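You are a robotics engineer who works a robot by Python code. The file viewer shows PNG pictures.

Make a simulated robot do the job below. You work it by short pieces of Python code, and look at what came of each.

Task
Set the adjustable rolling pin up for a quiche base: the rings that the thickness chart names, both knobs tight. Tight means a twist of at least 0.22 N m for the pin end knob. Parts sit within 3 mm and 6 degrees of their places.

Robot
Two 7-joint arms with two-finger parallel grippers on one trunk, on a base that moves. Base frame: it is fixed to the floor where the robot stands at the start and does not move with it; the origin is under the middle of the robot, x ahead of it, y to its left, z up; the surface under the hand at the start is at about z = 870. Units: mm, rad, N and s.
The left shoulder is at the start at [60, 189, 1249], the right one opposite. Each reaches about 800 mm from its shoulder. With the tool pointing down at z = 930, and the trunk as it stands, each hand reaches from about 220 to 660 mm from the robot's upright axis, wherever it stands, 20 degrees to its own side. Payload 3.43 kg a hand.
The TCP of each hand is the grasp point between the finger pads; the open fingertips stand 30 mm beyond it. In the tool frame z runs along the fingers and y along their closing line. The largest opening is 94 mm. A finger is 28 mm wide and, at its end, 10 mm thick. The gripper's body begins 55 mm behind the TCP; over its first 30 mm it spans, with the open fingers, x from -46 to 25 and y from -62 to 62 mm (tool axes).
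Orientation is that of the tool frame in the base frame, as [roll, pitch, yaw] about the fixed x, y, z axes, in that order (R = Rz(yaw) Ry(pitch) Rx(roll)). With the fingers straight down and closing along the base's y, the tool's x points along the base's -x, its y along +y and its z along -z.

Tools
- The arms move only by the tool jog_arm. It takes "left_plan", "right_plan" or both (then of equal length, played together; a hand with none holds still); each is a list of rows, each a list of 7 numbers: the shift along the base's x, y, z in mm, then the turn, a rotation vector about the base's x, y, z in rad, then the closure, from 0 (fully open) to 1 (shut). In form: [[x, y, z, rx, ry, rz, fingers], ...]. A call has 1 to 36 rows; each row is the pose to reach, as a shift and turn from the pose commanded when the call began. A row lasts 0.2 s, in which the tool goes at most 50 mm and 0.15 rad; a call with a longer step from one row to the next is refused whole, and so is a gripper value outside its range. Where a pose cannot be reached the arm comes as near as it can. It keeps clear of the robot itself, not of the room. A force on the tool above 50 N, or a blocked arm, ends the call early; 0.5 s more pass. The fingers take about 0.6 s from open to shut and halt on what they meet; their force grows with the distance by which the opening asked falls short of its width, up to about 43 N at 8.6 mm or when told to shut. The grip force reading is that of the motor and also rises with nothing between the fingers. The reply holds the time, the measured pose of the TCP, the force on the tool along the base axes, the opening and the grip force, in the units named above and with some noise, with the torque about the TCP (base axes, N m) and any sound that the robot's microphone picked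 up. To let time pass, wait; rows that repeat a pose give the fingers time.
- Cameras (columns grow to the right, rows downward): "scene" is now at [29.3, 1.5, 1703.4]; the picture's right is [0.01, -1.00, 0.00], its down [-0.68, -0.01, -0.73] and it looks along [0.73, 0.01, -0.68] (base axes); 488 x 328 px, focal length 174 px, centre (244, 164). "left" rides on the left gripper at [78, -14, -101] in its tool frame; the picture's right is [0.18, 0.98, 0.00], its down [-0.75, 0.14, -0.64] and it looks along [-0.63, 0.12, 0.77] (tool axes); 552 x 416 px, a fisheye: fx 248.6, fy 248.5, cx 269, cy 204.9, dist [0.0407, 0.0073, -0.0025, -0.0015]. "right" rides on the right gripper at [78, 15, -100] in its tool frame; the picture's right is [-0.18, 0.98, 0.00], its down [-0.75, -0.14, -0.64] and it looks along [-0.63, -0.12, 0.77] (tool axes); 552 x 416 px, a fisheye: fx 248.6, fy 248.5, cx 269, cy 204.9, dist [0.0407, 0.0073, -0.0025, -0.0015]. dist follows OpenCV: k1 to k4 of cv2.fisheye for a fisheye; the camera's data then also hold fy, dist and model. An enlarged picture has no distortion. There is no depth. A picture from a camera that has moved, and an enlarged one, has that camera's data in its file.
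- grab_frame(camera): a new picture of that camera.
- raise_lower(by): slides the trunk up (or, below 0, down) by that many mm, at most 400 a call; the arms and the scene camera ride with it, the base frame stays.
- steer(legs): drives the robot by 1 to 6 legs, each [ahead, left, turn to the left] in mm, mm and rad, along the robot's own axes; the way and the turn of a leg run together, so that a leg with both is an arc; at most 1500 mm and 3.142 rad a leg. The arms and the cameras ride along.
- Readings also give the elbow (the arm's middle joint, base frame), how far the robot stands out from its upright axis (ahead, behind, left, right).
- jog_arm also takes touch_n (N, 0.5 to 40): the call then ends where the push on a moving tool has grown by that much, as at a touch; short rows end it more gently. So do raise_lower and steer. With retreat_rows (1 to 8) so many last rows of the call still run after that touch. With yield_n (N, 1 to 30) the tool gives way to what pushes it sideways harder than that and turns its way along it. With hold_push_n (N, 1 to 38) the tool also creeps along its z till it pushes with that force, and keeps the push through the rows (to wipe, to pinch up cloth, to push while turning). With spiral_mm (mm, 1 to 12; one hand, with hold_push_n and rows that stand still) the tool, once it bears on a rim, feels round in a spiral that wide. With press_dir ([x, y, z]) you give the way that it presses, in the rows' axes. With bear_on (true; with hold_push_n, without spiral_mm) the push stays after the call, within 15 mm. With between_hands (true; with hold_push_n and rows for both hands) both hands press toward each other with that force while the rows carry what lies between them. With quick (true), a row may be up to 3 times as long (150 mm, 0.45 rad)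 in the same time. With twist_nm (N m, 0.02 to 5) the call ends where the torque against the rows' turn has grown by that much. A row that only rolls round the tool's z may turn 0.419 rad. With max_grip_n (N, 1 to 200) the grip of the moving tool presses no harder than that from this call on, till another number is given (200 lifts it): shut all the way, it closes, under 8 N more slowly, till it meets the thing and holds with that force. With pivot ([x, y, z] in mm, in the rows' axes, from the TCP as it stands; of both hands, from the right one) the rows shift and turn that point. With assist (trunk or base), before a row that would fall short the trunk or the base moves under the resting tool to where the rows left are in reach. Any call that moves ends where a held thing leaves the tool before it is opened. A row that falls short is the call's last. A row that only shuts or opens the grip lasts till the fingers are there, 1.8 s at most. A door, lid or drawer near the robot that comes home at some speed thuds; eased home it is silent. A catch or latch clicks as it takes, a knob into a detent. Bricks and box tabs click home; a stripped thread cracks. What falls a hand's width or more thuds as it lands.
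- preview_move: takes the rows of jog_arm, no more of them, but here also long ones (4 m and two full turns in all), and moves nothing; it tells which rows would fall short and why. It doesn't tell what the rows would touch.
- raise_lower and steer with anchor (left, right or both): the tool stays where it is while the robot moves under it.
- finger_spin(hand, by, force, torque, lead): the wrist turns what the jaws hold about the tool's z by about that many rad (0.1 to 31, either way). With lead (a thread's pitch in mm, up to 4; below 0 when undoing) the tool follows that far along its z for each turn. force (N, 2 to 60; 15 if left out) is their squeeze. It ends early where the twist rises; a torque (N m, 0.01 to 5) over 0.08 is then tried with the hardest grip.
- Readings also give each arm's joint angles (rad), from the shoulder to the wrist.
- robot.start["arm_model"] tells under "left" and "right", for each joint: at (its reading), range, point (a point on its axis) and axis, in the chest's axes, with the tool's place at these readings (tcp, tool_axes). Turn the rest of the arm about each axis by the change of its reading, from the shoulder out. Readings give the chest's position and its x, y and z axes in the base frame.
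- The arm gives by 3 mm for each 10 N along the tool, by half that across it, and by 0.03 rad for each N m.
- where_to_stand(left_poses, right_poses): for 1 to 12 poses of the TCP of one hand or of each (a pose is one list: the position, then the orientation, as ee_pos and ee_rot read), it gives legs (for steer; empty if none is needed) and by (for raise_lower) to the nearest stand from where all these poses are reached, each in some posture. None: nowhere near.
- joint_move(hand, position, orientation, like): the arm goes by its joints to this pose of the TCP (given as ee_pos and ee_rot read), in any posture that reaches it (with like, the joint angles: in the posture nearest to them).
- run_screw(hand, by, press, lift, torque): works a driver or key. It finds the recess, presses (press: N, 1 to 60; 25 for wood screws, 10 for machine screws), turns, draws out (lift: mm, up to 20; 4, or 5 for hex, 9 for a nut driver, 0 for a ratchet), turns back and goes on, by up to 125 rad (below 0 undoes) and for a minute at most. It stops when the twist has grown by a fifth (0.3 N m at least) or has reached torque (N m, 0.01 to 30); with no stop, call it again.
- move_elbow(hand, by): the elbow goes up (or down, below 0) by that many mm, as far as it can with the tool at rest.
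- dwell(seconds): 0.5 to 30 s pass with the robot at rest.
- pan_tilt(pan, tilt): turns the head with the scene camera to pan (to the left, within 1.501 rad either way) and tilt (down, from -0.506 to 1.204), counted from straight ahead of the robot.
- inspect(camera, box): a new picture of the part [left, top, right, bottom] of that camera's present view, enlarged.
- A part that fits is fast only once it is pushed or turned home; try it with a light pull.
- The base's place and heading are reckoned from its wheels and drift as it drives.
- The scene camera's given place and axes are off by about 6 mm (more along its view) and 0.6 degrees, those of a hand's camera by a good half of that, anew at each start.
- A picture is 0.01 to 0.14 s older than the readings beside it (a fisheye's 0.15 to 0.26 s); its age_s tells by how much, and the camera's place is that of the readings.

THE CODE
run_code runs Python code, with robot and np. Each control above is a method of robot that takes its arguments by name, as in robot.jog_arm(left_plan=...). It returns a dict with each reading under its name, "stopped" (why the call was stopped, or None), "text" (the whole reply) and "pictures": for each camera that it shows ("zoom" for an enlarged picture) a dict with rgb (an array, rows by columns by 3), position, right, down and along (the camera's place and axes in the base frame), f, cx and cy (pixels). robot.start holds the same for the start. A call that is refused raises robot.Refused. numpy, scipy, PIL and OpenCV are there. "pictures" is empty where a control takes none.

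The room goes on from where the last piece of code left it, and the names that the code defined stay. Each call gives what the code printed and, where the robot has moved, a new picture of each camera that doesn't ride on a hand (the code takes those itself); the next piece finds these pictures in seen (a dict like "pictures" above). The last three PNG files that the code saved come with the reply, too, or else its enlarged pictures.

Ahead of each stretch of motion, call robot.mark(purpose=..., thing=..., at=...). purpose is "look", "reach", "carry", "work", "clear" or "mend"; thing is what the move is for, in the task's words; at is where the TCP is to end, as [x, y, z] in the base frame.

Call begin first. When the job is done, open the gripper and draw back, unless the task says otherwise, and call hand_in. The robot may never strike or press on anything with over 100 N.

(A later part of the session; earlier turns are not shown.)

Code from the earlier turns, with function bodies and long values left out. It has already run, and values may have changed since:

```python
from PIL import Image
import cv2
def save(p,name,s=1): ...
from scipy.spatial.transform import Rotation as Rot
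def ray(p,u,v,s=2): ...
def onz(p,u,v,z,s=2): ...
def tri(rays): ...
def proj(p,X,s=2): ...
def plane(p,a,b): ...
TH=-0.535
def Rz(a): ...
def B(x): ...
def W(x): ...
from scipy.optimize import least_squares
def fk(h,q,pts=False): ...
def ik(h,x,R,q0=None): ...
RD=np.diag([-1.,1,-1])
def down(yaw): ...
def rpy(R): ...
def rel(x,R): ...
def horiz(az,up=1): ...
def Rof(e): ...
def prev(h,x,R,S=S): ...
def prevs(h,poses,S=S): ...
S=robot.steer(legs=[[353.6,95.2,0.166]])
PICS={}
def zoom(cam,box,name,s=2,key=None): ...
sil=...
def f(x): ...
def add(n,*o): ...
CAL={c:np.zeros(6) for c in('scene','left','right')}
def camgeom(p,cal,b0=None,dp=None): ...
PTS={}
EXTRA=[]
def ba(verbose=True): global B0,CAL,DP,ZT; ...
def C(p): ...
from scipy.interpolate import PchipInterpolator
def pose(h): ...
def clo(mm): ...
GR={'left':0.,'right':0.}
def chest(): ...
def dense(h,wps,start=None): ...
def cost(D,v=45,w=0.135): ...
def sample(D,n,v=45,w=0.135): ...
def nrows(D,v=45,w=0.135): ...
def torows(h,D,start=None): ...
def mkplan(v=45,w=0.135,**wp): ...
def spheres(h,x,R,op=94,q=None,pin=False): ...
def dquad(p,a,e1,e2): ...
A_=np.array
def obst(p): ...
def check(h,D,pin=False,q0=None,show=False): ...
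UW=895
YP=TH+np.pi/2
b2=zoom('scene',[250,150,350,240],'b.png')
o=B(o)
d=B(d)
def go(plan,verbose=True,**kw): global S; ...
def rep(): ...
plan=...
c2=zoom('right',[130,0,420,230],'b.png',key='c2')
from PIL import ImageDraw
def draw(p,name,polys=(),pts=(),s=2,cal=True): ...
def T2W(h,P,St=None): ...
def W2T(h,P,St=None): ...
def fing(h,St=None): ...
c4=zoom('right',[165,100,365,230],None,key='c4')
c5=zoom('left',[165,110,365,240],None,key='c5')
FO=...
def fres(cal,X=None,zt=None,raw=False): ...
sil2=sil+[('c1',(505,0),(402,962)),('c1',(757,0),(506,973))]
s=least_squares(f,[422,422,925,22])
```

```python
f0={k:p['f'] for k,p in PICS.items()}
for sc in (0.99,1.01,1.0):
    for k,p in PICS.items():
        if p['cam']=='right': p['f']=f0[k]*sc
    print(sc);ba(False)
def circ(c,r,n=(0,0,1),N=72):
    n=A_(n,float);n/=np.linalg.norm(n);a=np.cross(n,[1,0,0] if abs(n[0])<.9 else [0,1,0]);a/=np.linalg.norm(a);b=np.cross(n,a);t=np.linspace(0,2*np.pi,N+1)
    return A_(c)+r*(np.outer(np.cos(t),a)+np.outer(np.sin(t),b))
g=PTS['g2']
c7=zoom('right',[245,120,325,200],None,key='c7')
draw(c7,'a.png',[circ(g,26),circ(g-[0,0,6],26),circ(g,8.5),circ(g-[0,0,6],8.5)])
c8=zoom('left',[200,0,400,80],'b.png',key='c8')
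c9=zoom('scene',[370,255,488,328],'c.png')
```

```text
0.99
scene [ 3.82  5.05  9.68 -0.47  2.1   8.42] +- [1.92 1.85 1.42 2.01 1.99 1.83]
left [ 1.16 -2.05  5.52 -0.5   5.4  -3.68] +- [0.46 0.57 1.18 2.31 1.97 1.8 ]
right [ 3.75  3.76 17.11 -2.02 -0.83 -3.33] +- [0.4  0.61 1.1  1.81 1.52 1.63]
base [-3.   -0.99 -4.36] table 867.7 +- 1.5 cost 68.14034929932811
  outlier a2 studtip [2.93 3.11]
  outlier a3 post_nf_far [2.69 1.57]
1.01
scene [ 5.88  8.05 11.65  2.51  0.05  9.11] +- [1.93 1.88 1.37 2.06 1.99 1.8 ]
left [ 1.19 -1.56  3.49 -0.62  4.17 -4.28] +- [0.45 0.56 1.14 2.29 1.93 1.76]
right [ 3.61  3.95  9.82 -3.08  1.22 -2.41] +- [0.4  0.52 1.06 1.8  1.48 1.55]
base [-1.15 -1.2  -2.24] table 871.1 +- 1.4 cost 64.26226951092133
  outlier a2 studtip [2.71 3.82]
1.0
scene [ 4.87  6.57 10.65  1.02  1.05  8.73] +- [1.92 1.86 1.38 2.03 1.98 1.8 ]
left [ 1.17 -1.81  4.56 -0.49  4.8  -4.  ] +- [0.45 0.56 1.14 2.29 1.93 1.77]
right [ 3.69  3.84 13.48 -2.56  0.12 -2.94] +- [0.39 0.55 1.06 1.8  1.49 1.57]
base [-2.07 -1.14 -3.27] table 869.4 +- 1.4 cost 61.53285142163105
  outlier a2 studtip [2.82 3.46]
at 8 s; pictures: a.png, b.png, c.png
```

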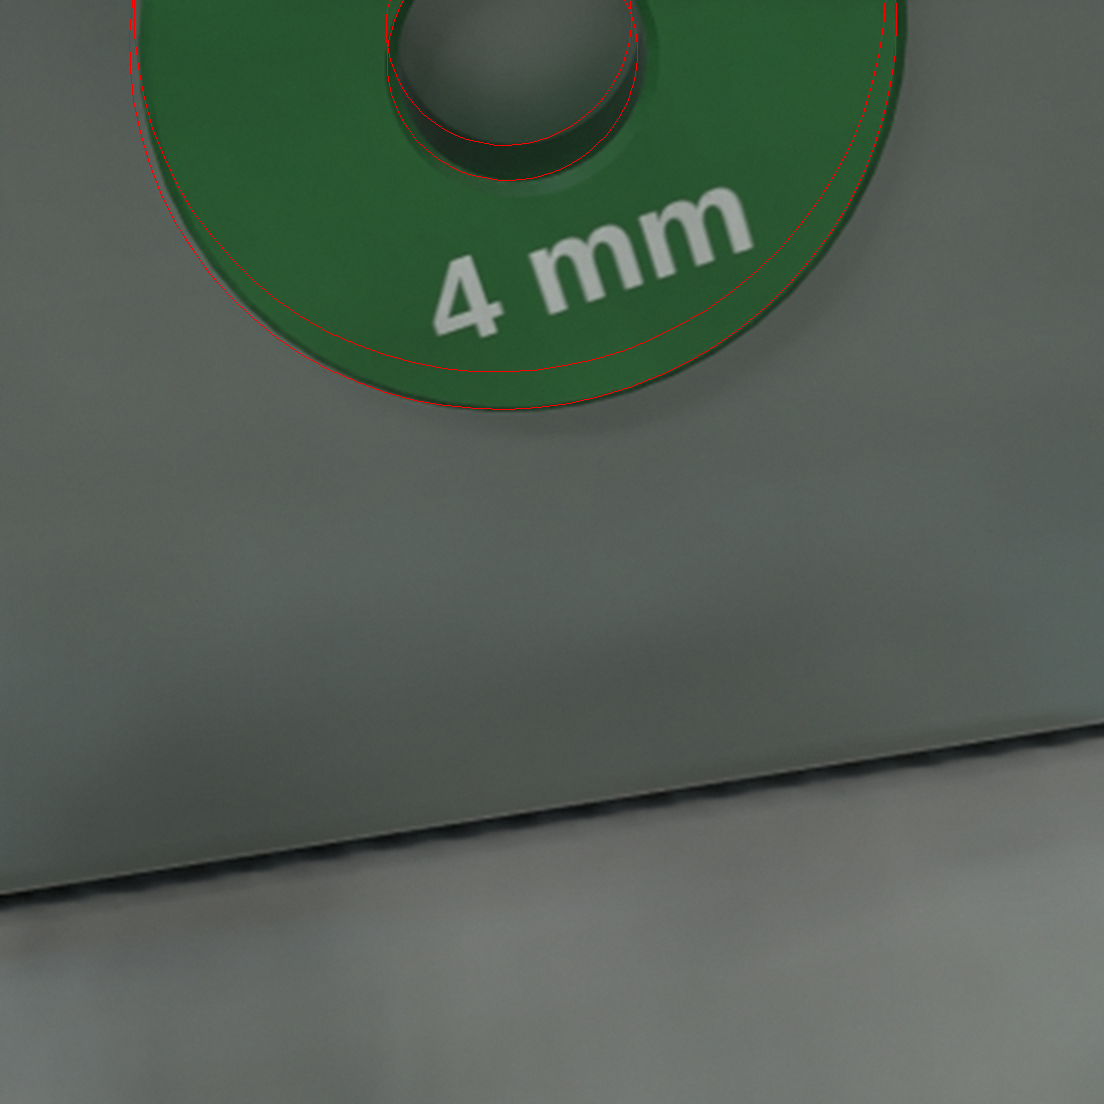

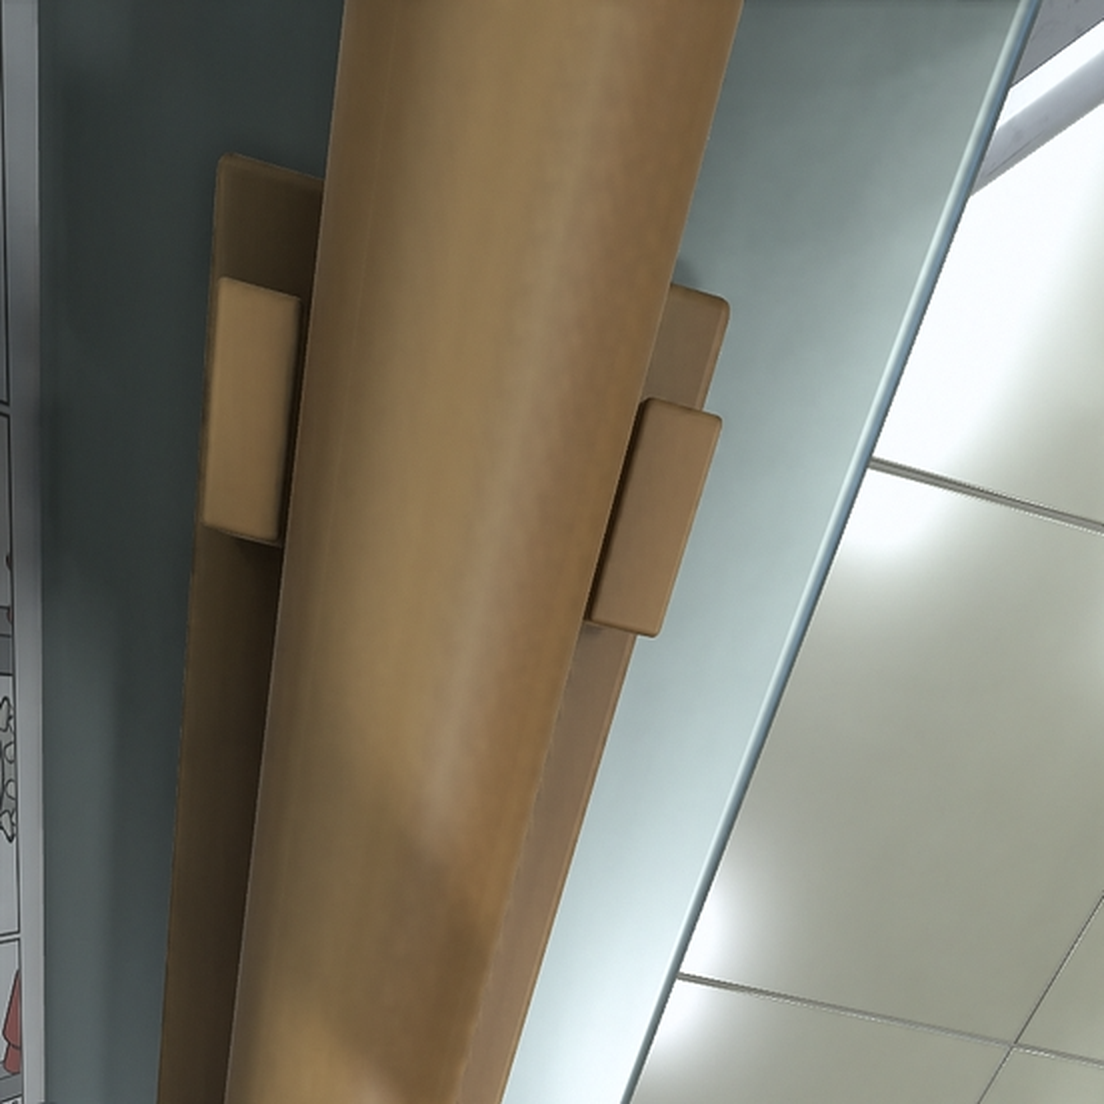

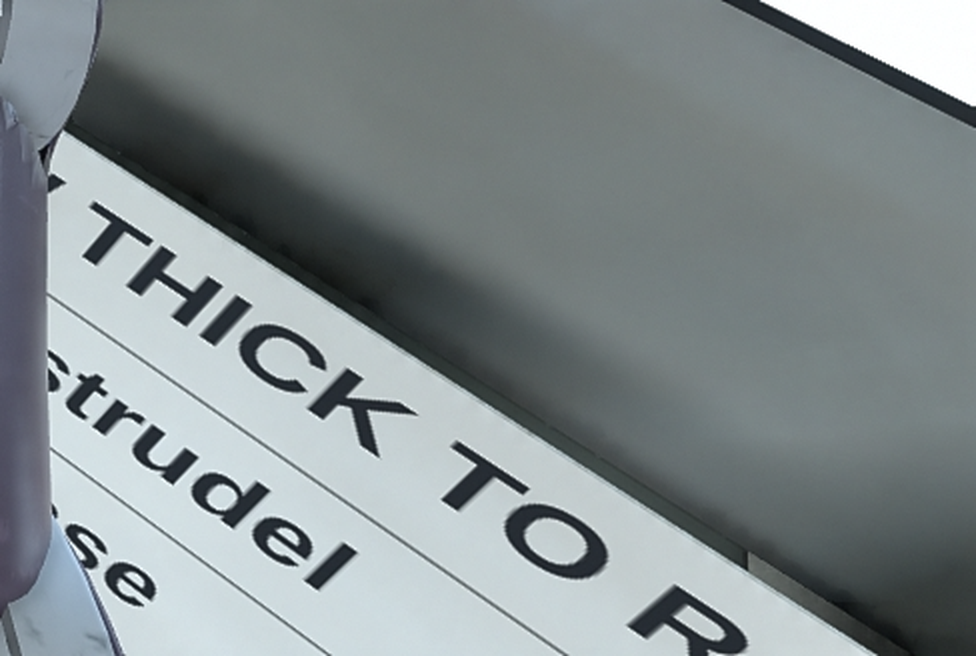

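```python
def greenmask(p):
    im=cv2.GaussianBlur(np.asarray(p['rgb']).astype(np.float32),(0,0),0.7);return (im[...,1]-0.5*(im[...,0]+im[...,2]))/(im[...,1]+8)
def fitring(p,c0,freez=True,tilt=False,thr=0.2,n0=(0,0,1),name=None):
    q=C(p);m=cv2.resize(greenmask(p),None,fx=2,fy=2,interpolation=cv2.INTER_LINEAR)>thr
    cs,_=cv2.findContours(m.astype(np.uint8),cv2.RETR_EXTERNAL,cv2.CHAIN_APPROX_NONE);u0=proj(q,c0)[0]
    cs=[c[:,0].astype(float) for c in cs if len(c)>150];ct=min(cs,key=lambda c:np.linalg.norm(c.mean(0)-u0))
    ct=ct[(ct>2).all(1)&(ct<A_(m.shape[::-1])-3).all(1)][::4];cm=ct.mean(0);ct=ct+0.5*(ct-cm)/np.linalg.norm(ct-cm,axis=1)[:,None]
    d=A_([ray(q,u,v)[1] for u,v in ct]);o=q['position']
    def un(x):
        n=A_(n0,float)+([x[3],x[4],0] if tilt else 0);return A_([x[0],x[1],x[2] if freez else c0[2]]),n/np.linalg.norm(n)
    def f(x):
        c,n=un(x);return np.min([np.linalg.norm(o+d*(((c-h*n-o)@n)/(d@n))[:,None]-(c-h*n),axis=1) for h in np.linspace(0.3,5.7,7)],0)-26
    s=least_squares(f,np.r_[c0,0,0],loss='soft_l1',f_scale=0.5,x_scale=[1,1,1,.03,.03]);s=least_squares(f,s.x,loss='cauchy',f_scale=0.1,x_scale=[1,1,1,.03,.03]);c,n=un(s.x)
    if name: draw(p,name,[circ(c,26,n),circ(c-6*n,26,n),circ(c-.7*n,8.4,n),circ(c-5.3*n,8.4,n)]+(fing(p['cam'],p['S']) if p['cam']!='scene' else []))
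    return c,n,float(np.median(abs(s.fun)))
for fz in (True,False):
    g,n,e=fitring(c4,PTS['g2'],fz);print(B(g),e)
g2=g
print(B(fitring(c2,PTS['g1'])[0]),B(fitring(c2,PTS['g1'],False)[0]))
print('wall',B(onz(C(c7),0,893,869.5)),B(onz(C(c7),1100,722,869.5)))
plan,D=mkplan(v=30,left=[(W([431.6,767.4,965]),down(YP+0.002)),(W([431.6,767.4,921]),down(YP+0.002))],
              right=[(A_([g2[0],g2[1],940])-W([2,1,0]),down(TH),clo(70)),(A_([g2[0],g2[1],910]),down(TH),clo(68))])
robot.mark(purpose='reach',thing='rolling pin and 4 mm ring',at=[float(g2[0]),float(g2[1]),901.])
go(plan)
d1=zoom('right',[165,70,365,250],None,key='d1')
g,n,e=fitring(d1,g2,True,name='a.png');print(B(g),e,W2T('right',g))
g,n,e=fitring(d1,g2,False);print(B(g),e,W2T('right',g))
d2=zoom('left',[130,0,420,260],'b.png',key='d2')
d3=zoom('scene',[160,195,240,256],'c.png',key='d3')
```

```text
[829.2  400.63 876.42] 0.06511697312534537
[829.7  400.59 875.38] 0.10373796288157067
[819.93 480.78 877.15] [820.61 481.45 875.55]
wall [894.23 347.11 869.5 ] [894.12 438.51 869.5 ]
stopped: None t 9.1 chest [348.5, 123.0, 1347.9]
  left [761.1 441.1 921.7] B [429.86 767.5  921.7 ] [3.139, -0.006, -2.1] F [-0.5 -0.2  0.1] T [0.03 0.02 0.02] op 73.2 0.0 q [0.14 1.12 0.47 1.28 0.01 0.27 0.72]
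  right [921.1 -76.7 908.7] B [831.5  403.63 908.7 ] [-3.134, -0.004, 2.604] F [-0.6  0.3 -0.2] T [-0.03  0.   -0.02] op 69.1 0.0 q [ 0.22  1.43  0.2   0.96 -0.01  0.56  0.49]
  * left joints allow a turn about the tool's z of [3.665, -2.269]
  * right joints allow a turn about the tool's z of [2.443, -3.491]
[829.15 400.15 872.72] 0.09767973341351066 [ 2.19 -3.21 36.01]
[828.19 401.   875.38] 0.4289242217203224 [ 3.16 -2.38 33.35]
at 9 s; pictures: scene, a.png, b.png, c.png
```

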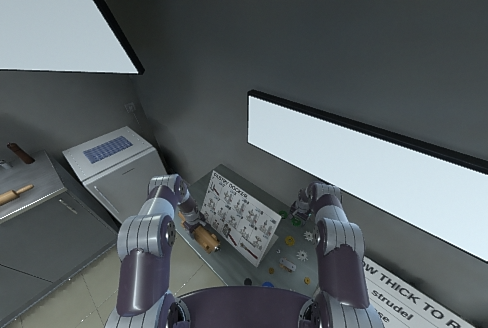

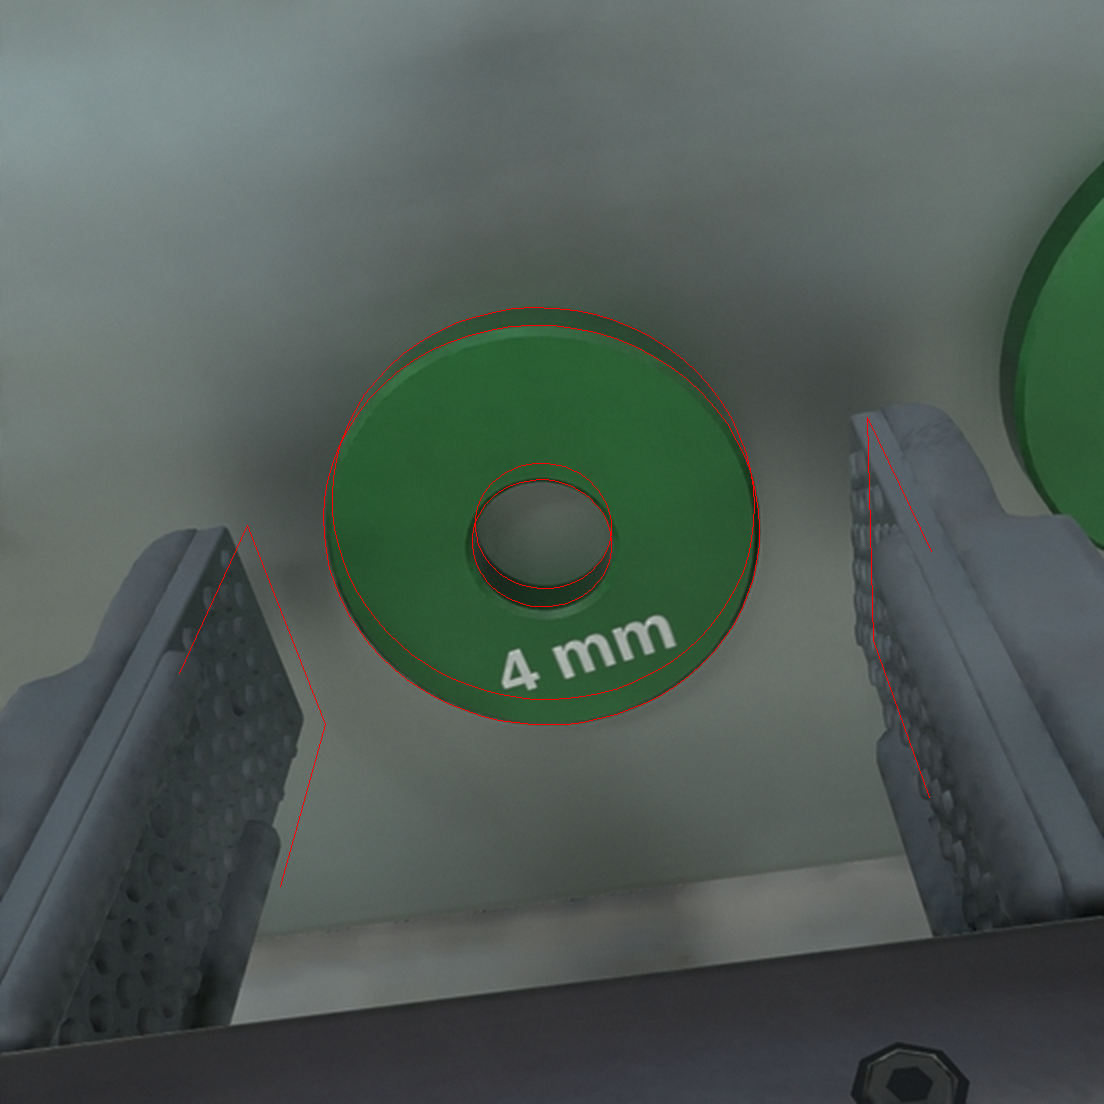

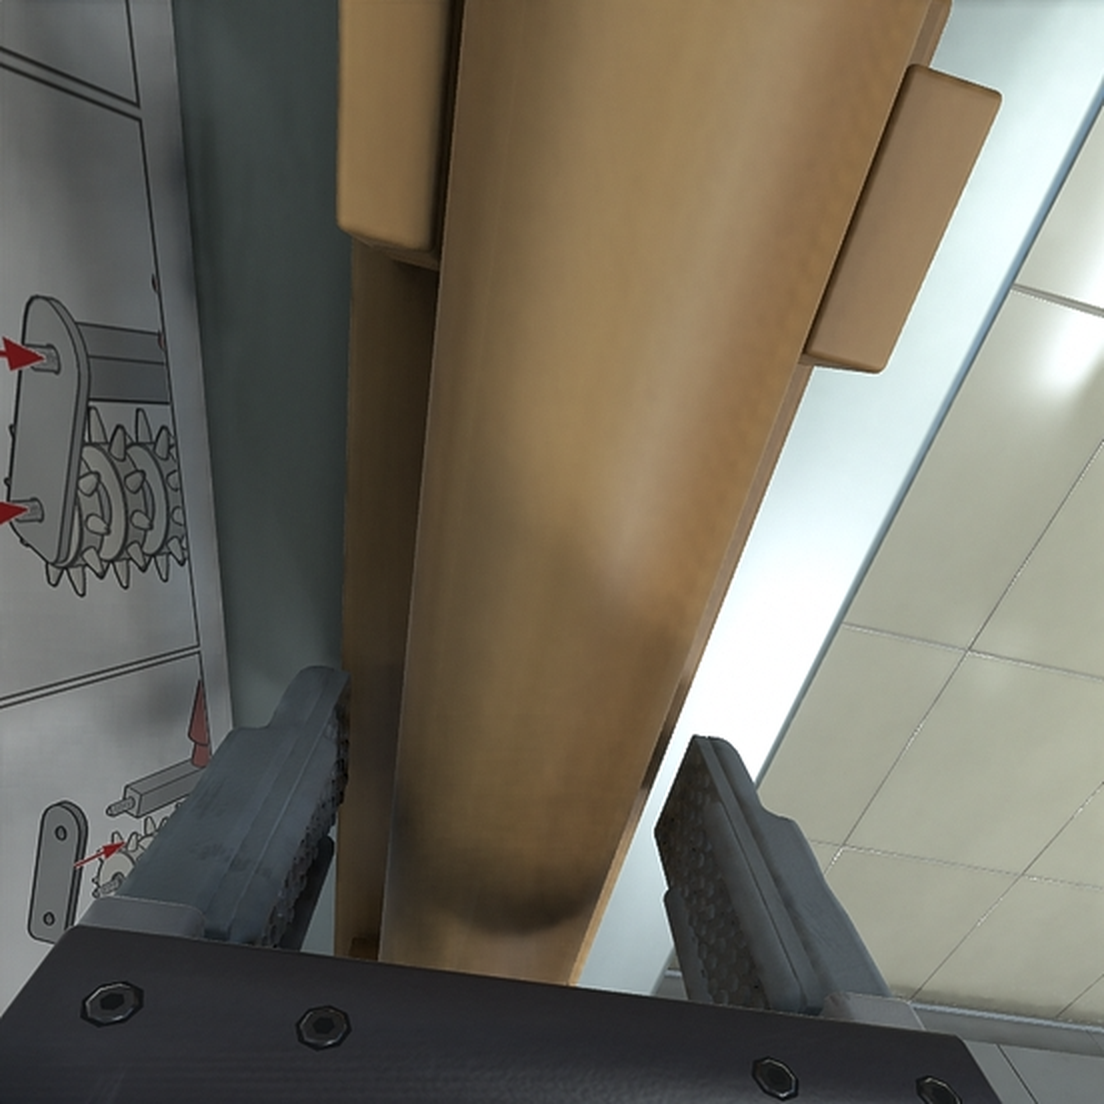

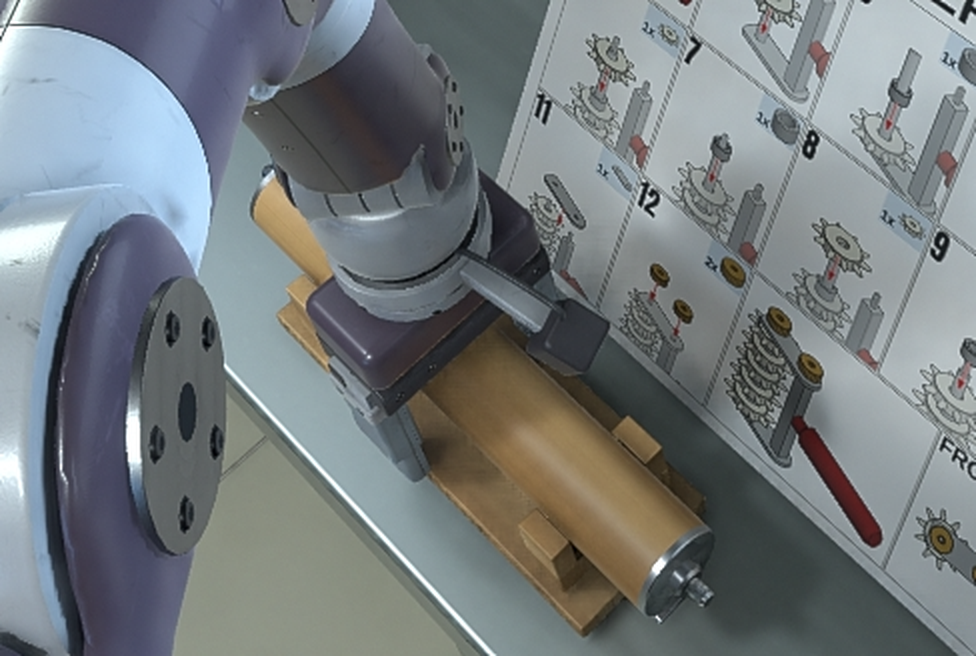

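```python
def Rcam(p):
    Rc=np.stack([p['right'],p['down'],p['along']],1);u,_,vt=np.linalg.svd(Rc);return u@vt
for k,p in PICS.items():
    if p['cam']!='scene':
        h=p['cam'];St=p.get('S',robot.start);Rt=Rof(St[h+'_ee_rot'])
        print(k,h,W2T(h,p['position'],St),Rot.from_matrix(Rt.T@Rcam(p)).as_rotvec()*1000,p['position'])
for h in GR:
    for i in range(3):
        p=robot.grab_frame(camera=h)['pictures'][h];print(h,W2T(h,p['position']),p['position'])
```

```text
a1 left [  76.41  -13.9  -100.64] [-579.49 -480.18 1326.73] [ 680.2  399.3 1285.9]
a3 right [  78.71   16.16 -100.11] [-507.71 -609.52 1677.62] [ 606.6   64.3 1346.5]
a4 right [  78.71   16.16 -100.11] [-507.71 -609.52 1677.62] [ 606.6   64.3 1346.5]
a6 right [  78.71   16.16 -100.11] [-507.71 -609.52 1677.62] [ 606.6   64.3 1346.5]
z1 right [  79.21   13.61 -100.05] [-508.08 -608.86 1676.13] [ 252.  -100.8 1247.4]
z5 left [  76.11  -13.29 -101.53] [-579.42 -481.18 1323.37] [ 380.3  218.4 1184.4]
z6 right [  79.21   13.61 -100.05] [-508.08 -608.86 1676.13] [ 252.  -100.8 1247.4]
z8 left [  76.11  -13.29 -101.53] [-579.42 -481.18 1323.37] [ 380.3  218.4 1184.4]
c1 left [  75.85  -14.42 -101.42] [-580.54 -481.95 1324.85] [ 733.5  366.  1110.1]
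c2 right [ 78.18  14.12 -99.84] [-505.17 -610.28 1677.44] [ 834.3  -26.2 1100.7]
c4 right [ 78.18  14.12 -99.84] [-505.17 -610.28 1677.44] [ 834.3  -26.2 1100.7]
c5 left [  75.85  -14.42 -101.42] [-580.54 -481.95 1324.85] [ 733.5  366.  1110.1]
c6 right [ 78.18  14.12 -99.84] [-505.17 -610.28 1677.44] [ 834.3  -26.2 1100.7]
c7 right [ 78.18  14.12 -99.84] [-505.17 -610.28 1677.44] [ 834.3  -26.2 1100.7]
c8 left [  75.85  -14.42 -101.42] [-580.54 -481.95 1324.85] [ 733.5  366.  1110.1]
d1 right [  79.86   11.82 -101.27] [-505.49 -608.22 1676.55] [ 859.3  -25.2 1010.2]
d2 left [  75.94  -13.56 -101.08] [-579.16 -483.61 1327.36] [ 735.   369.1 1023.2]
left [  75.94  -13.56 -101.08] [ 735.   369.1 1023.2]
left [  75.94  -13.56 -101.08] [ 735.   369.1 1023.2]
left [  75.94  -13.56 -101.08] [ 735.   369.1 1023.2]
right [  79.86   11.82 -101.27] [ 859.3  -25.2 1010.2]
right [  79.86   11.82 -101.27] [ 859.3  -25.2 1010.2]
right [  79.86   11.82 -101.27] [ 859.3  -25.2 1010.2]
at 9 s; pictures: none, as the robot has not moved
```

```python
MT={'left':(A_([77.6,-14,-101.]),Rot.from_rotvec(A_([-579.65,-481.7,1325.6])/1000).as_matrix()),
    'right':(A_([78.2,14.8,-100.1]),Rot.from_rotvec(A_([-506.6,-609.2,1676.9])/1000).as_matrix())}
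def tcp_of(p,h):
    R=Rcam(p)@MT[h][1].T;return A_(p['position'])-R@MT[h][0],R
def refresh():
    for h in GR:
        x,R=tcp_of(robot.grab_frame(camera=h)['pictures'][h],h);S[h+'_ee_pos']=x;S[h+'_ee_rot']=[round(float(a),4) for a in rpy(R)]
for k,p in PICS.items():
    if p['cam']!='scene' and 'S' in p:
        h=p['cam'];x,R=tcp_of(p,h);p['S'][h+'_ee_pos']=x;p['S'][h+'_ee_rot']=rpy(R)
def go(plan,verbose=True,**kw):
    global S
    S=dict(robot.jog_arm(**plan,**kw));refresh()
    for h in GR:
        if h+'_plan' in plan: GR[h]=plan[h+'_plan'][-1][6]
    if verbose: rep()
    return S
S=dict(S);refresh();rep()
for k,p in (('d1',d1),('c4',c4)):
    g,n,e=fitring(p,g2,True);u,v=proj(C(p),g)[0];add('g2',(k,u,v));print(u,v)
g,n,e=fitring(c2,PTS['g1'],True);u,v=proj(C(c2),g)[0];add('g1',('c2',u,v))
add('post_nf_near',('d2',1003,94));add('post_nf_far',('d2',883,374));add('post_nb_far',('d2',336,229))
ba(False);fres(CAL,raw=True)
for p in (c4,d1):
    g,n,e=fitring(p,g2,True);print(B(g),e,W2T('right',g))
print(B(PTS['g2']),W2T('right',PTS['g2']))
for n in PTS:
    if 'post' in n or 'stud' in n: print(n,B(PTS[n]),W2T('left',PTS[n]))
sil3=sil2+[('d2',(464,0),(379,960)),('d2',(937,0),(570,985))]
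PL=[plane(C(PICS[k]),a,b) for k,a,b in sil3]
s=least_squares(f,[422,422,925,22]);print(s.x,s.fun)
```

```text
stopped: None t 9.1 chest [348.5, 123.0, 1347.9]
  left [761.83 442.73 921.82] B [429.66 769.28 921.82] [3.1398, -0.0052, -2.1023] F [-0.5 -0.2  0.1] T [0.03 0.02 0.02] op 73.2 0.0 q [0.14 1.12 0.47 1.28 0.01 0.27 0.72]
  right [918.07 -78.32 909.81] B [829.71 400.69 909.81] [-3.1338, -0.0053, 2.6045] F [-0.6  0.3 -0.2] T [-0.03  0.   -0.02] op 69.1 0.0 q [ 0.22  1.43  0.2   0.96 -0.01  0.56  0.49]
  * left joints allow a turn about the tool's z of [3.665, -2.269]
  * right joints allow a turn about the tool's z of [2.443, -3.491]
541.8606220847693 548.4976410668021
648.194725445814 356.8537886882849
scene [ 6.89  5.05  9.43  0.04 -0.04 12.09] +- [1.94 1.84 1.29 1.97 1.93 1.79]
left [ 0.27 -0.28  3.6  -0.3   6.65 -0.61] +- [0.44 0.59 1.04 2.01 1.75 1.73]
right [ 2.72  4.47 13.23 -0.49  0.75 -0.38] +- [0.39 0.61 0.9  1.65 1.41 1.56]
base [-3.17 -0.45 -3.14] table 869.4 +- 1.3 cost 71.89216374995438
  outlier a2 studtip [2.96 3.56]
c4 {(14, 1): array([-1.26,  0.55]), (-14, 1): array([-0.91,  0.29]), (14, -1): array([-1.  , -0.18]), (-14, -1): array([ 0.2 , -0.33])}
c5 {(14, -1): array([ 0.25, -0.27]), (-14, -1): array([ 1.64, -0.15]), (14, 1): array([-0.52,  0.58]), (-14, 1): array([0.97, 0.54])}
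[828.96 400.03 876.86] 0.0675286114349305 [ 0.58 -0.4  32.95]
[829.02 399.39 873.19] 0.09834239017313351 [ 0.5  -1.02 36.63]
[829.1  399.55 874.86] [ 0.43 -0.87 34.96]
post_nf_near [397.6  666.34 917.69] [102.8   32.42   4.73]
post_nf_far [397.52 689.97 918.24] [79.18 32.41  4.05]
post_ff_far [398.1  870.56 919.25] [-101.4    31.21    2.1 ]
post_nb_far [464.97 689.96 919.12] [ 79.43 -35.04   3.05]
post_fb_far [465.55 871.24 919.15] [-101.85  -36.25    2.08]
studtip [431.   600.08 916.5 ] [169.17  -0.76   6.2 ]
[431.6  431.58 919.91  21.72] [-0.23  0.08  0.08 -0.76  0.58  0.22  0.36 -0.21  0.59 -1.37  0.24  0.24  0.64  0.8  -0.63  0.13 -0.92  0.25  0.18 -0.28]
at 9 s; pictures: none, as the robot has not moved
```

```python
xr,Rr=pose('right');xl,Rl=pose('left')
def line(h,x,R,n,g=None):
    x0,R0=pose(h);rv=Rot.from_matrix(R@R0.T).as_rotvec() if R is not None else np.zeros(3);g=GR[h] if g is None else g
    return [[float(v) for v in np.r_[(A_(x)-x0)*t,rv*t,g]] for t in np.arange(1,n+1)/n]
rr=line('right',W([829.1,399.6,905]),down(TH),2)
for i in range(6): rr.append(list(A_(rr[-1])+[0,0,-1.5,0,0,0,0]))
ll=line('left',W([431.6,768.6,921]),down(YP),3);ll+=[ll[-1]]*5
rr=[[float(v) for v in r_] for r_ in rr]
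go(dict(left_plan=ll,right_plan=rr),touch_n=3);print(S['text'][:400])
e1=zoom('right',[165,70,365,250],None,key='e1')
g,n,e=fitring(e1,g2,True,name='a.png');print(B(g),e,W2T('right',g))
```

```text
stopped: stopped in row 7 (right hand): the force on the tool changed by as much as was asked; the commanded pose now lies on the row's line, as far along as the tool got t 11.1 chest [348.5, 123.0, 1347.9]
  left [764.81 440.15 919.92] B [433.53 768.58 919.92] [3.1383, -0.0029, -2.1007] F [ 0.4 -0.2 -0.2] T [-0.01  0.    0.  ] op 73.2 0.1 q [0.14 1.13 0.47 1.27 0.01 0.27 0.73]
  right [919.03 -79.71 901.48] B [831.25 399.99 901.48] [3.1362, -0.0031, 2.6044] F [ 1.  -0.1  0.1] T [-0.04 -0.03  0.06] op 69.1 0.1 q [0.22 1.45 0.21 0.95 0.01 0.54 0.47]
  * left joints allow a turn about the tool's z of [3.665, -2.269]
  * right joints allow a turn about the tool's z of [2.443, -3.491]
  * stopped in row 7 (right hand) the force on the tool changed by as much as was asked; the commanded pose now lies on the row's line, as far along as the tool got
clock: 11.1
left_ee_pos: [763.7, 439.9, 920.8]
left_ee_rot: [3.139, -0.005, -2.1]
left_force: [0.4, -0.2, -0.2]
left_torque: [-0.01, 0.0, 0.0]
left_opening: 73.2
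left_grip_force: 0.1
left_joint angles: [0.136, 1.126, 0.471, 1.272, 0.009, 0.274, 0.73]
left_elbow: [660.2, 409.1, 1378.2]
right_ee_pos: [920.2, -78.8, 900.1]
right_ee_rot: [3.136, -0.003, 2.607]
right_force: [1.0, -0.1, 0.1]
right_torqu
[830.34 400.47 876.26] 0.10816548133619008 [ 0.83  0.34 25.23]
at 11 s; pictures: scene, a.png
```

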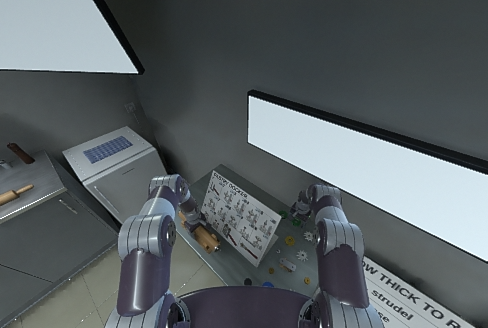

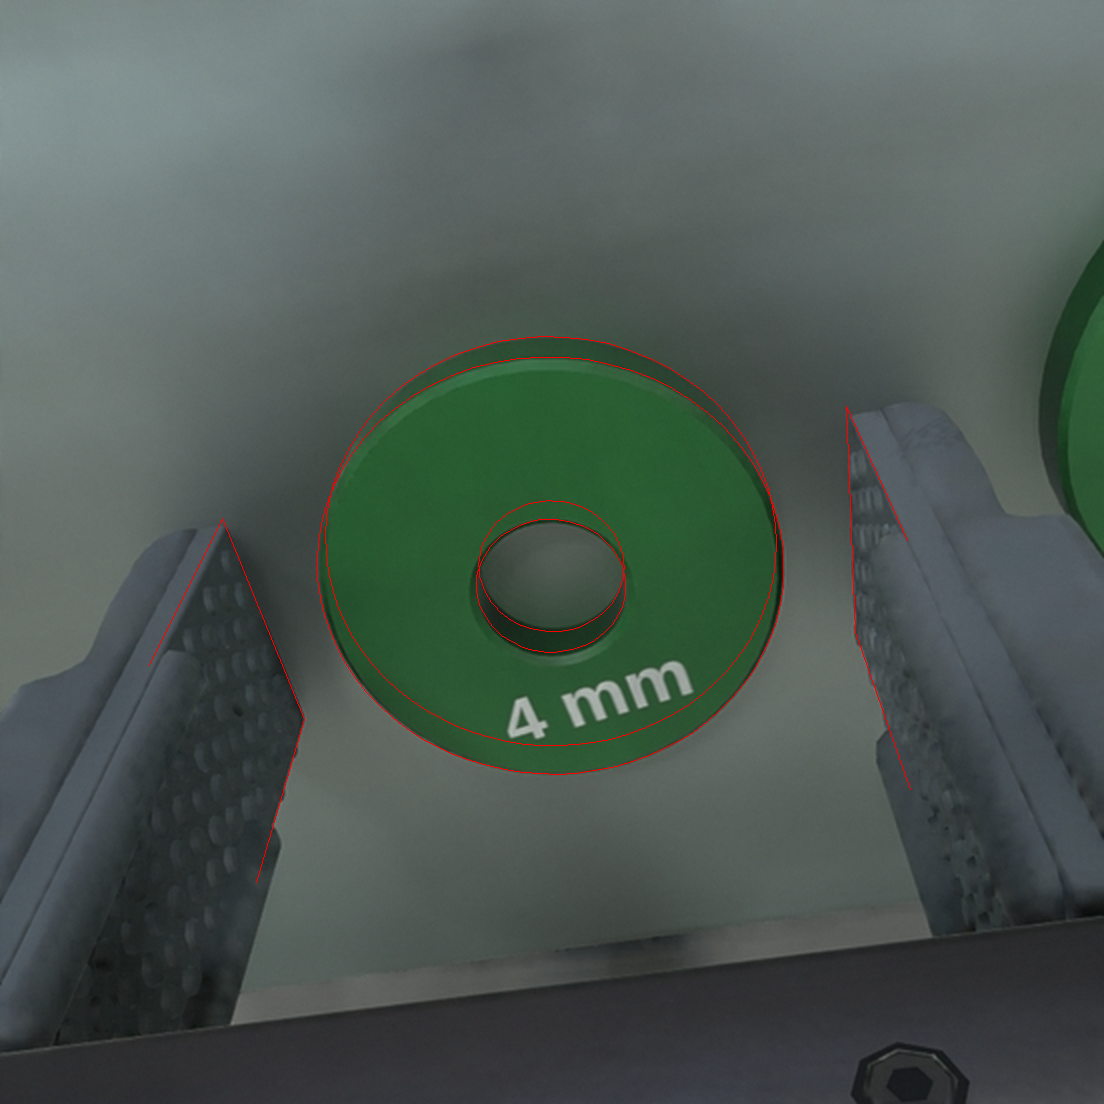

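```python
def grows(ops): return [[0,0,0,0,0,0,clo(o)] for o in ops]
go(dict(left_plan=grows([58,48,42,30,0]),right_plan=grows([60,54,50,46,46])))
XL0,RL0=pose('left')
e2=zoom('right',[165,70,365,250],None,key='e2')
g,n,e=fitring(e2,g2,True,name='a.png');print(B(g),e,W2T('right',g))
e3=zoom('left',[130,0,420,260],'b.png',key='e3')
```

```text
stopped: None t 13.0 chest [348.3, 123.0, 1347.9]
  left [764.89 439.84 920.03] B [433.77 768.35 920.03] [3.1361, -0.0045, -2.1001] F [-0.5 -0.2  0.2] T [-0.05  0.03 -0.02] op 48.2 42.4 q [0.14 1.13 0.47 1.27 0.   0.28 0.73]
  right [917.66 -77.65 901.56] B [829.03 401.06 901.56] [3.1383, 0.0014, 2.6055] F [ 0.   0.3 -0.4] T [ 0.   -0.02  0.01] op 50.2 18.7 q [0.22 1.44 0.21 0.95 0.01 0.53 0.47]
  * left_mean force [-0.48, 0.48, -0.2]
  * right_mean force [-0.08, -0.37, 0.78]
  * left joints allow a turn about the tool's z of [3.665, -2.269]
  * right joints allow a turn about the tool's z of [2.443, -3.491]
[829.76 401.09 876.57] 0.1413733692350796 [-0.7  -0.05 24.99]
at 13 s; pictures: scene, a.png, b.png
```

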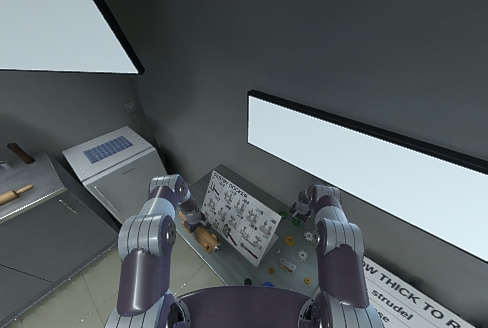

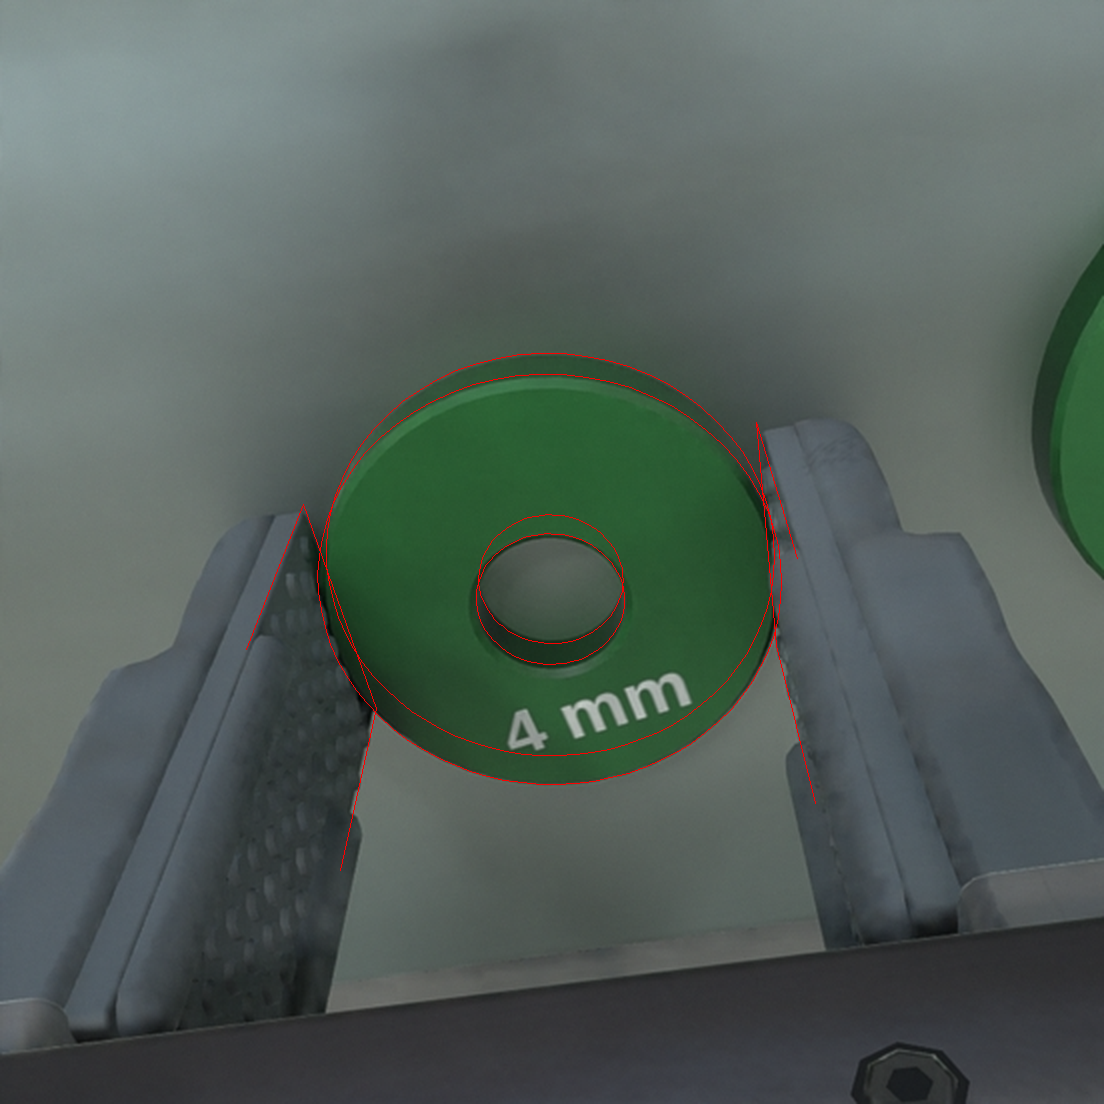

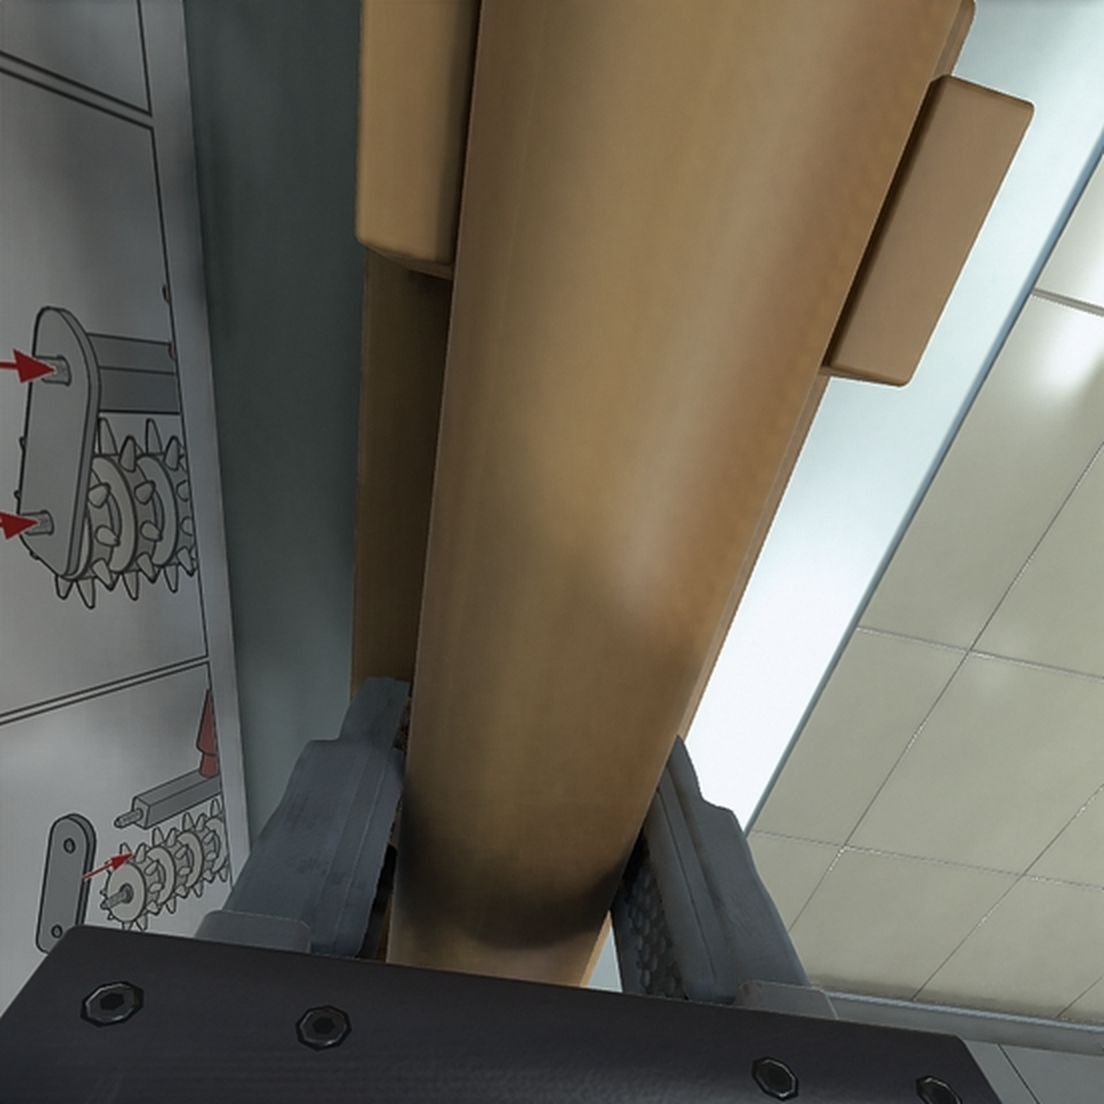

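```python
def obst(p):
    b=B(p)
    return {'card1':min(dquad(b,A_([499,428,870.]),A_([148,0,268.]),A_([0,425,0.])),dquad(b,A_([692,428,870.]),A_([-75,0,225.]),A_([0,425,0.]))),
            'card2':min(dquad(b,A_([557,183,870.]),A_([153,0,262.]),A_([0,-425,0.])),dquad(b,A_([750,183,870.]),A_([-75,0,225.]),A_([0,-425,0.]))),
            'wall':UW-b[0]-(30 if b[2]>1160 else 0)}
def Ry(a): return Rot.from_euler('y',a).as_matrix()
def ori(az,tilt,roll=0): return Rz(az)@Ry(-tilt)@RD@Rz(roll)
def dense_par(h,wps,g=None):
    # waypoints: bench u,v,z, az, tilt, roll ; the first is the present pose
    Wp=A_(wps,float);x0,R0=pose(h);Wp[0,:3]=B(x0)
    d=[max(np.linalg.norm(b[:3]-a[:3])/45,np.linalg.norm(b[3:]-a[3:])/0.135) for a,b in zip(Wp[:-1],Wp[1:])]
    t=np.r_[0,np.cumsum(d)];tt=np.linspace(0,t[-1],400);Y=PchipInterpolator(t,Wp)(tt)
    e0=Rot.from_matrix(ori(*Wp[0,3:]).T@R0).as_rotvec()
    Q=Rot.from_matrix([ori(*y[3:])@Rot.from_rotvec(e0*(1-s)).as_matrix() for y,s in zip(Y,tt/t[-1])])
    return Y[:,:3]@Rz(TH).T,Q,np.full(400,GR[h] if g is None else g)
AZ=-1.15
DL=dense_par('left',[[0,0,0,YP,0,0],[433,768,975,YP,0,0],[420,765,1040,0.65,0.42,0],[410,740,1080,0.0,0.72,0],[410,670,1088,-0.7,1.0,0],[414,580,1080,-1.08,1.4,0],[417,545,1072,AZ,np.pi/2,0]])
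YA=0.6
DR=dense_par('right',[[0,0,0,TH,0,0],[827,400,950,TH,0,0],[790,375,1080,TH+0.05,0,0],[700,355,1215,-0.2,0,0],[560,400,1295,0.3,0,0]])
plan,D=mkplan(left=DL,right=DR)
check('left',D['left'],pin=True,show=True);check('right',D['right'])
print(robot.preview_move(**plan)['text'])
```

```text
0 [433.67 768.28 937.76] [ 0.13  1.08  0.47  1.3  -0.    0.3   0.74] 0.0
1 [433.06 768.02 973.22] [ 0.13  0.97  0.47  1.39 -0.    0.32  0.74] 0.0
2 [ 429.83  767.37 1004.18] [ 0.11  0.82  0.54  1.47 -0.22  0.25  0.91] 0.0
3 [ 426.81  766.85 1017.02] [ 0.09  0.62  0.82  1.38 -0.56  0.21  1.17] 0.0
4 [ 423.98  766.28 1026.45] [ 0.07  0.39  1.17  1.2  -0.83  0.21  1.36] 0.0
5 [ 421.28  765.53 1035.14] [ 0.06  0.18  1.48  1.04 -1.02  0.2   1.46] 0.0
6 [ 418.74  764.14 1045.27] [ 0.07  0.04  1.63  1.02 -1.39  0.16  1.72] 0.0
7 [ 416.18  761.2  1055.17] [ 0.1  -0.03  1.63  1.13 -2.3   0.14  2.49] 0.1
8 [ 413.78  756.99 1063.92] [ 0.12 -0.09  1.63  1.22 -2.83  0.2   2.91] 5.5
9 [ 411.8   751.82 1071.24] [ 0.08 -0.14  1.63  1.27 -2.83  0.23  2.83] 26.8
10 [ 410.45  745.9  1076.8 ] [ 0.05 -0.19  1.63  1.33 -2.83  0.26  2.77] 49.2
11 [ 410.    739.39 1080.21] [ 0.   -0.23  1.63  1.37 -2.83  0.29  2.71] 72.5
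12 [ 410.    731.32 1082.43] [-0.05 -0.27  1.63  1.42 -2.83  0.32  2.66] 96.0
13 [ 410.    721.19 1084.36] [-0.11 -0.28  1.63  1.46 -2.83  0.36  2.63] 119.1
14 [ 410.    709.22 1085.96] [-0.19 -0.28  1.63  1.51 -2.83  0.43  2.61] 142.1
15 [ 410.    695.53 1087.16] [-0.31 -0.28  1.63  1.61 -2.83  0.59  2.64] 164.5
16 [ 410.    680.14 1087.87] [-0.48 -0.28  1.63  1.78 -2.83  0.85  2.75] 184.6
17 [ 410.06  663.07 1087.9 ] [-0.6  -0.28  1.63  1.84 -2.83  0.93  2.79] 201.6
18 [ 410.62  643.65 1086.86] [-0.69 -0.28  1.63  1.83 -2.83  0.93  2.8 ] 218.4
19 [ 411.59  622.34 1084.99] [-0.79 -0.28  1.63  1.83 -2.83  0.93  2.83] 235.5
20 [ 412.84  599.49 1082.47] [-0.89 -0.28  1.63  1.81 -2.83  0.93  2.86] 252.9
21 [ 414.32  575.2  1079.25] [-0.97 -0.28  1.63  1.79 -2.83  0.93  2.9 ] 270.4
22 [ 416.04  555.15 1074.65] [-1.03 -0.28  1.63  1.76 -2.83  0.93  2.93] 284.4
23 [ 417.  545. 1072.] [-1.06 -0.28  1.63  1.75 -2.83  0.93  2.95] 291.5
left 24 rows {'card1': (43, 'finger', 0), 'card2': (364, 'pin', 23), 'wall': (323, 'pin', 12), 'table': (15, 'pin', 23), 'chest': (151, 'pin', 23)} q end [-1.06 -0.28  1.63  1.75 -2.83  0.93  2.95]
right 24 rows {'card1': (48, 'cam', 6), 'card2': (139, 'finger', 13), 'wall': (-8, 'wrist', 3)} q end [-0.26 -0.06  0.21  2.16 -0.    0.83  0.13]
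left hand would fall short: row 10, 11, 12, 13, 14, 15, 16, 17, 18, 19, 20, 21, 22, 23, 24 (row 10: joint 3, 5 at its end (1 is at the shoulder); short by 9.0 mm and 0.14 rad; another posture of the arm reaches the last pose; with assist the robot looks for a place from which the rows are in reach)
at 13 s; pictures: scene
```

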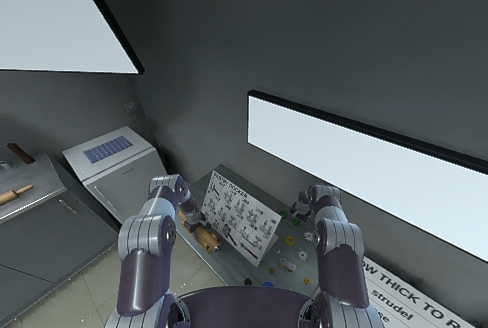

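```python
a0=0.30
DL=dense_par('left',[[0,0,0,a0,0,a0-YP],[433,768,965,a0,0,a0-YP],[425,759,1030,a0,0.4,-0.5],[415,748,1070,a0,0.75,-0.25],[410,700,1086,-0.4,1.0,0],[414,600,1082,-1.0,1.35,0],[417,545,1072,AZ,np.pi/2,0]])
DR=dense_par('right',[[0,0,0,TH,0,0],[822,399,935,TH,0,0],[780,372,1080,TH+0.05,0,0],[700,355,1215,-0.2,0,0],[560,400,1295,0.3,0,0]])
plan,D=mkplan(left=DL,right=DR)
check('left',D['left'],pin=True,show=True);check('right',D['right'])
print(robot.preview_move(**plan)['text'])
```

```text
0 [433.58 768.3  937.63] [ 0.13  1.08  0.47  1.3  -0.    0.3   0.74] 0.0
1 [432.65 767.76 972.82] [ 0.13  0.96  0.48  1.39 -0.    0.31  0.74] 0.0
2 [430.32 765.29 998.9 ] [ 0.13  0.82  0.53  1.52 -0.    0.15  0.68] 0.0
3 [ 428.33  762.9  1011.91] [ 0.13  0.74  0.58  1.62  0.02 -0.03  0.59] 0.0
4 [ 426.23  760.41 1023.3 ] [ 0.13  0.67  0.64  1.7   0.01 -0.21  0.54] 0.0
5 [ 423.63  757.65 1036.98] [ 0.13  0.6   0.7   1.78  0.   -0.38  0.47] 0.0
6 [ 420.47  755.01 1050.36] [ 0.14  0.54  0.75  1.84  0.   -0.55  0.39] 0.0
7 [ 417.21  751.88 1062.4 ] [ 0.14  0.5   0.81  1.88 -0.   -0.72  0.32] 0.0
8 [ 414.56  746.49 1071.47] [ 0.13  0.47  0.87  1.91 -0.   -0.88  0.23] 0.0
9 [ 413.15  740.36 1076.12] [ 0.16  0.46  0.91  1.93 -0.09 -0.98  0.15] 0.0
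10 [ 412.2   734.79 1079.16] [ 0.22  0.45  0.93  1.94 -0.21 -1.03  0.07] 0.0
11 [ 411.47  729.18 1081.46] [ 0.28  0.45  0.94  1.94 -0.36 -1.06 -0.  ] 0.0
12 [ 410.89  723.22 1083.28] [ 0.34  0.46  0.95  1.93 -0.51 -1.07 -0.07] 0.0
13 [ 410.43  716.57 1084.68] [ 0.41  0.47  0.94  1.92 -0.67 -1.08 -0.12] 0.0
14 [ 410.11  708.7  1085.65] [ 0.46  0.5   0.93  1.9  -0.84 -1.08 -0.16] 0.0
15 [ 410.    698.31 1086.  ] [ 0.51  0.53  0.93  1.87 -1.   -1.1  -0.18] 0.0
16 [ 410.28  684.38 1085.8 ] [ 0.55  0.58  0.92  1.83 -1.16 -1.13 -0.2 ] 0.0
17 [ 410.88  667.73 1085.34] [ 0.57  0.63  0.91  1.8  -1.31 -1.16 -0.21] 0.0
18 [ 411.71  648.7  1084.61] [ 0.58  0.68  0.9   1.76 -1.43 -1.2  -0.22] 0.0
19 [ 412.71  627.45 1083.6 ] [ 0.57  0.74  0.9   1.71 -1.55 -1.25 -0.23] 0.0
20 [ 413.81  604.06 1082.26] [ 0.55  0.81  0.9   1.67 -1.64 -1.31 -0.24] 0.0
21 [ 415.11  578.29 1078.98] [ 0.51  0.89  0.91  1.6  -1.71 -1.39 -0.27] 0.0
22 [ 416.35  556.29 1074.4 ] [ 0.47  0.98  0.92  1.55 -1.74 -1.47 -0.3 ] 0.0
23 [ 417.  545. 1072.] [ 0.44  1.03  0.92  1.51 -1.75 -1.51 -0.32] 0.0
left 24 rows {'card1': (43, 'finger', 0), 'card2': (364, 'pin', 23), 'wall': (340, 'pin', 13), 'table': (15, 'pin', 23), 'chest': (151, 'pin', 23)} q end [ 0.44  1.03  0.92  1.51 -1.75 -1.51 -0.32]
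right 24 rows {'card1': (40, 'cam', 6), 'card2': (137, 'body', 9), 'wall': (3, 'wrist', 3)} q end [-0.26 -0.06  0.21  2.16 -0.    0.83  0.13]
every row is in reach
at 13 s; pictures: scene
```

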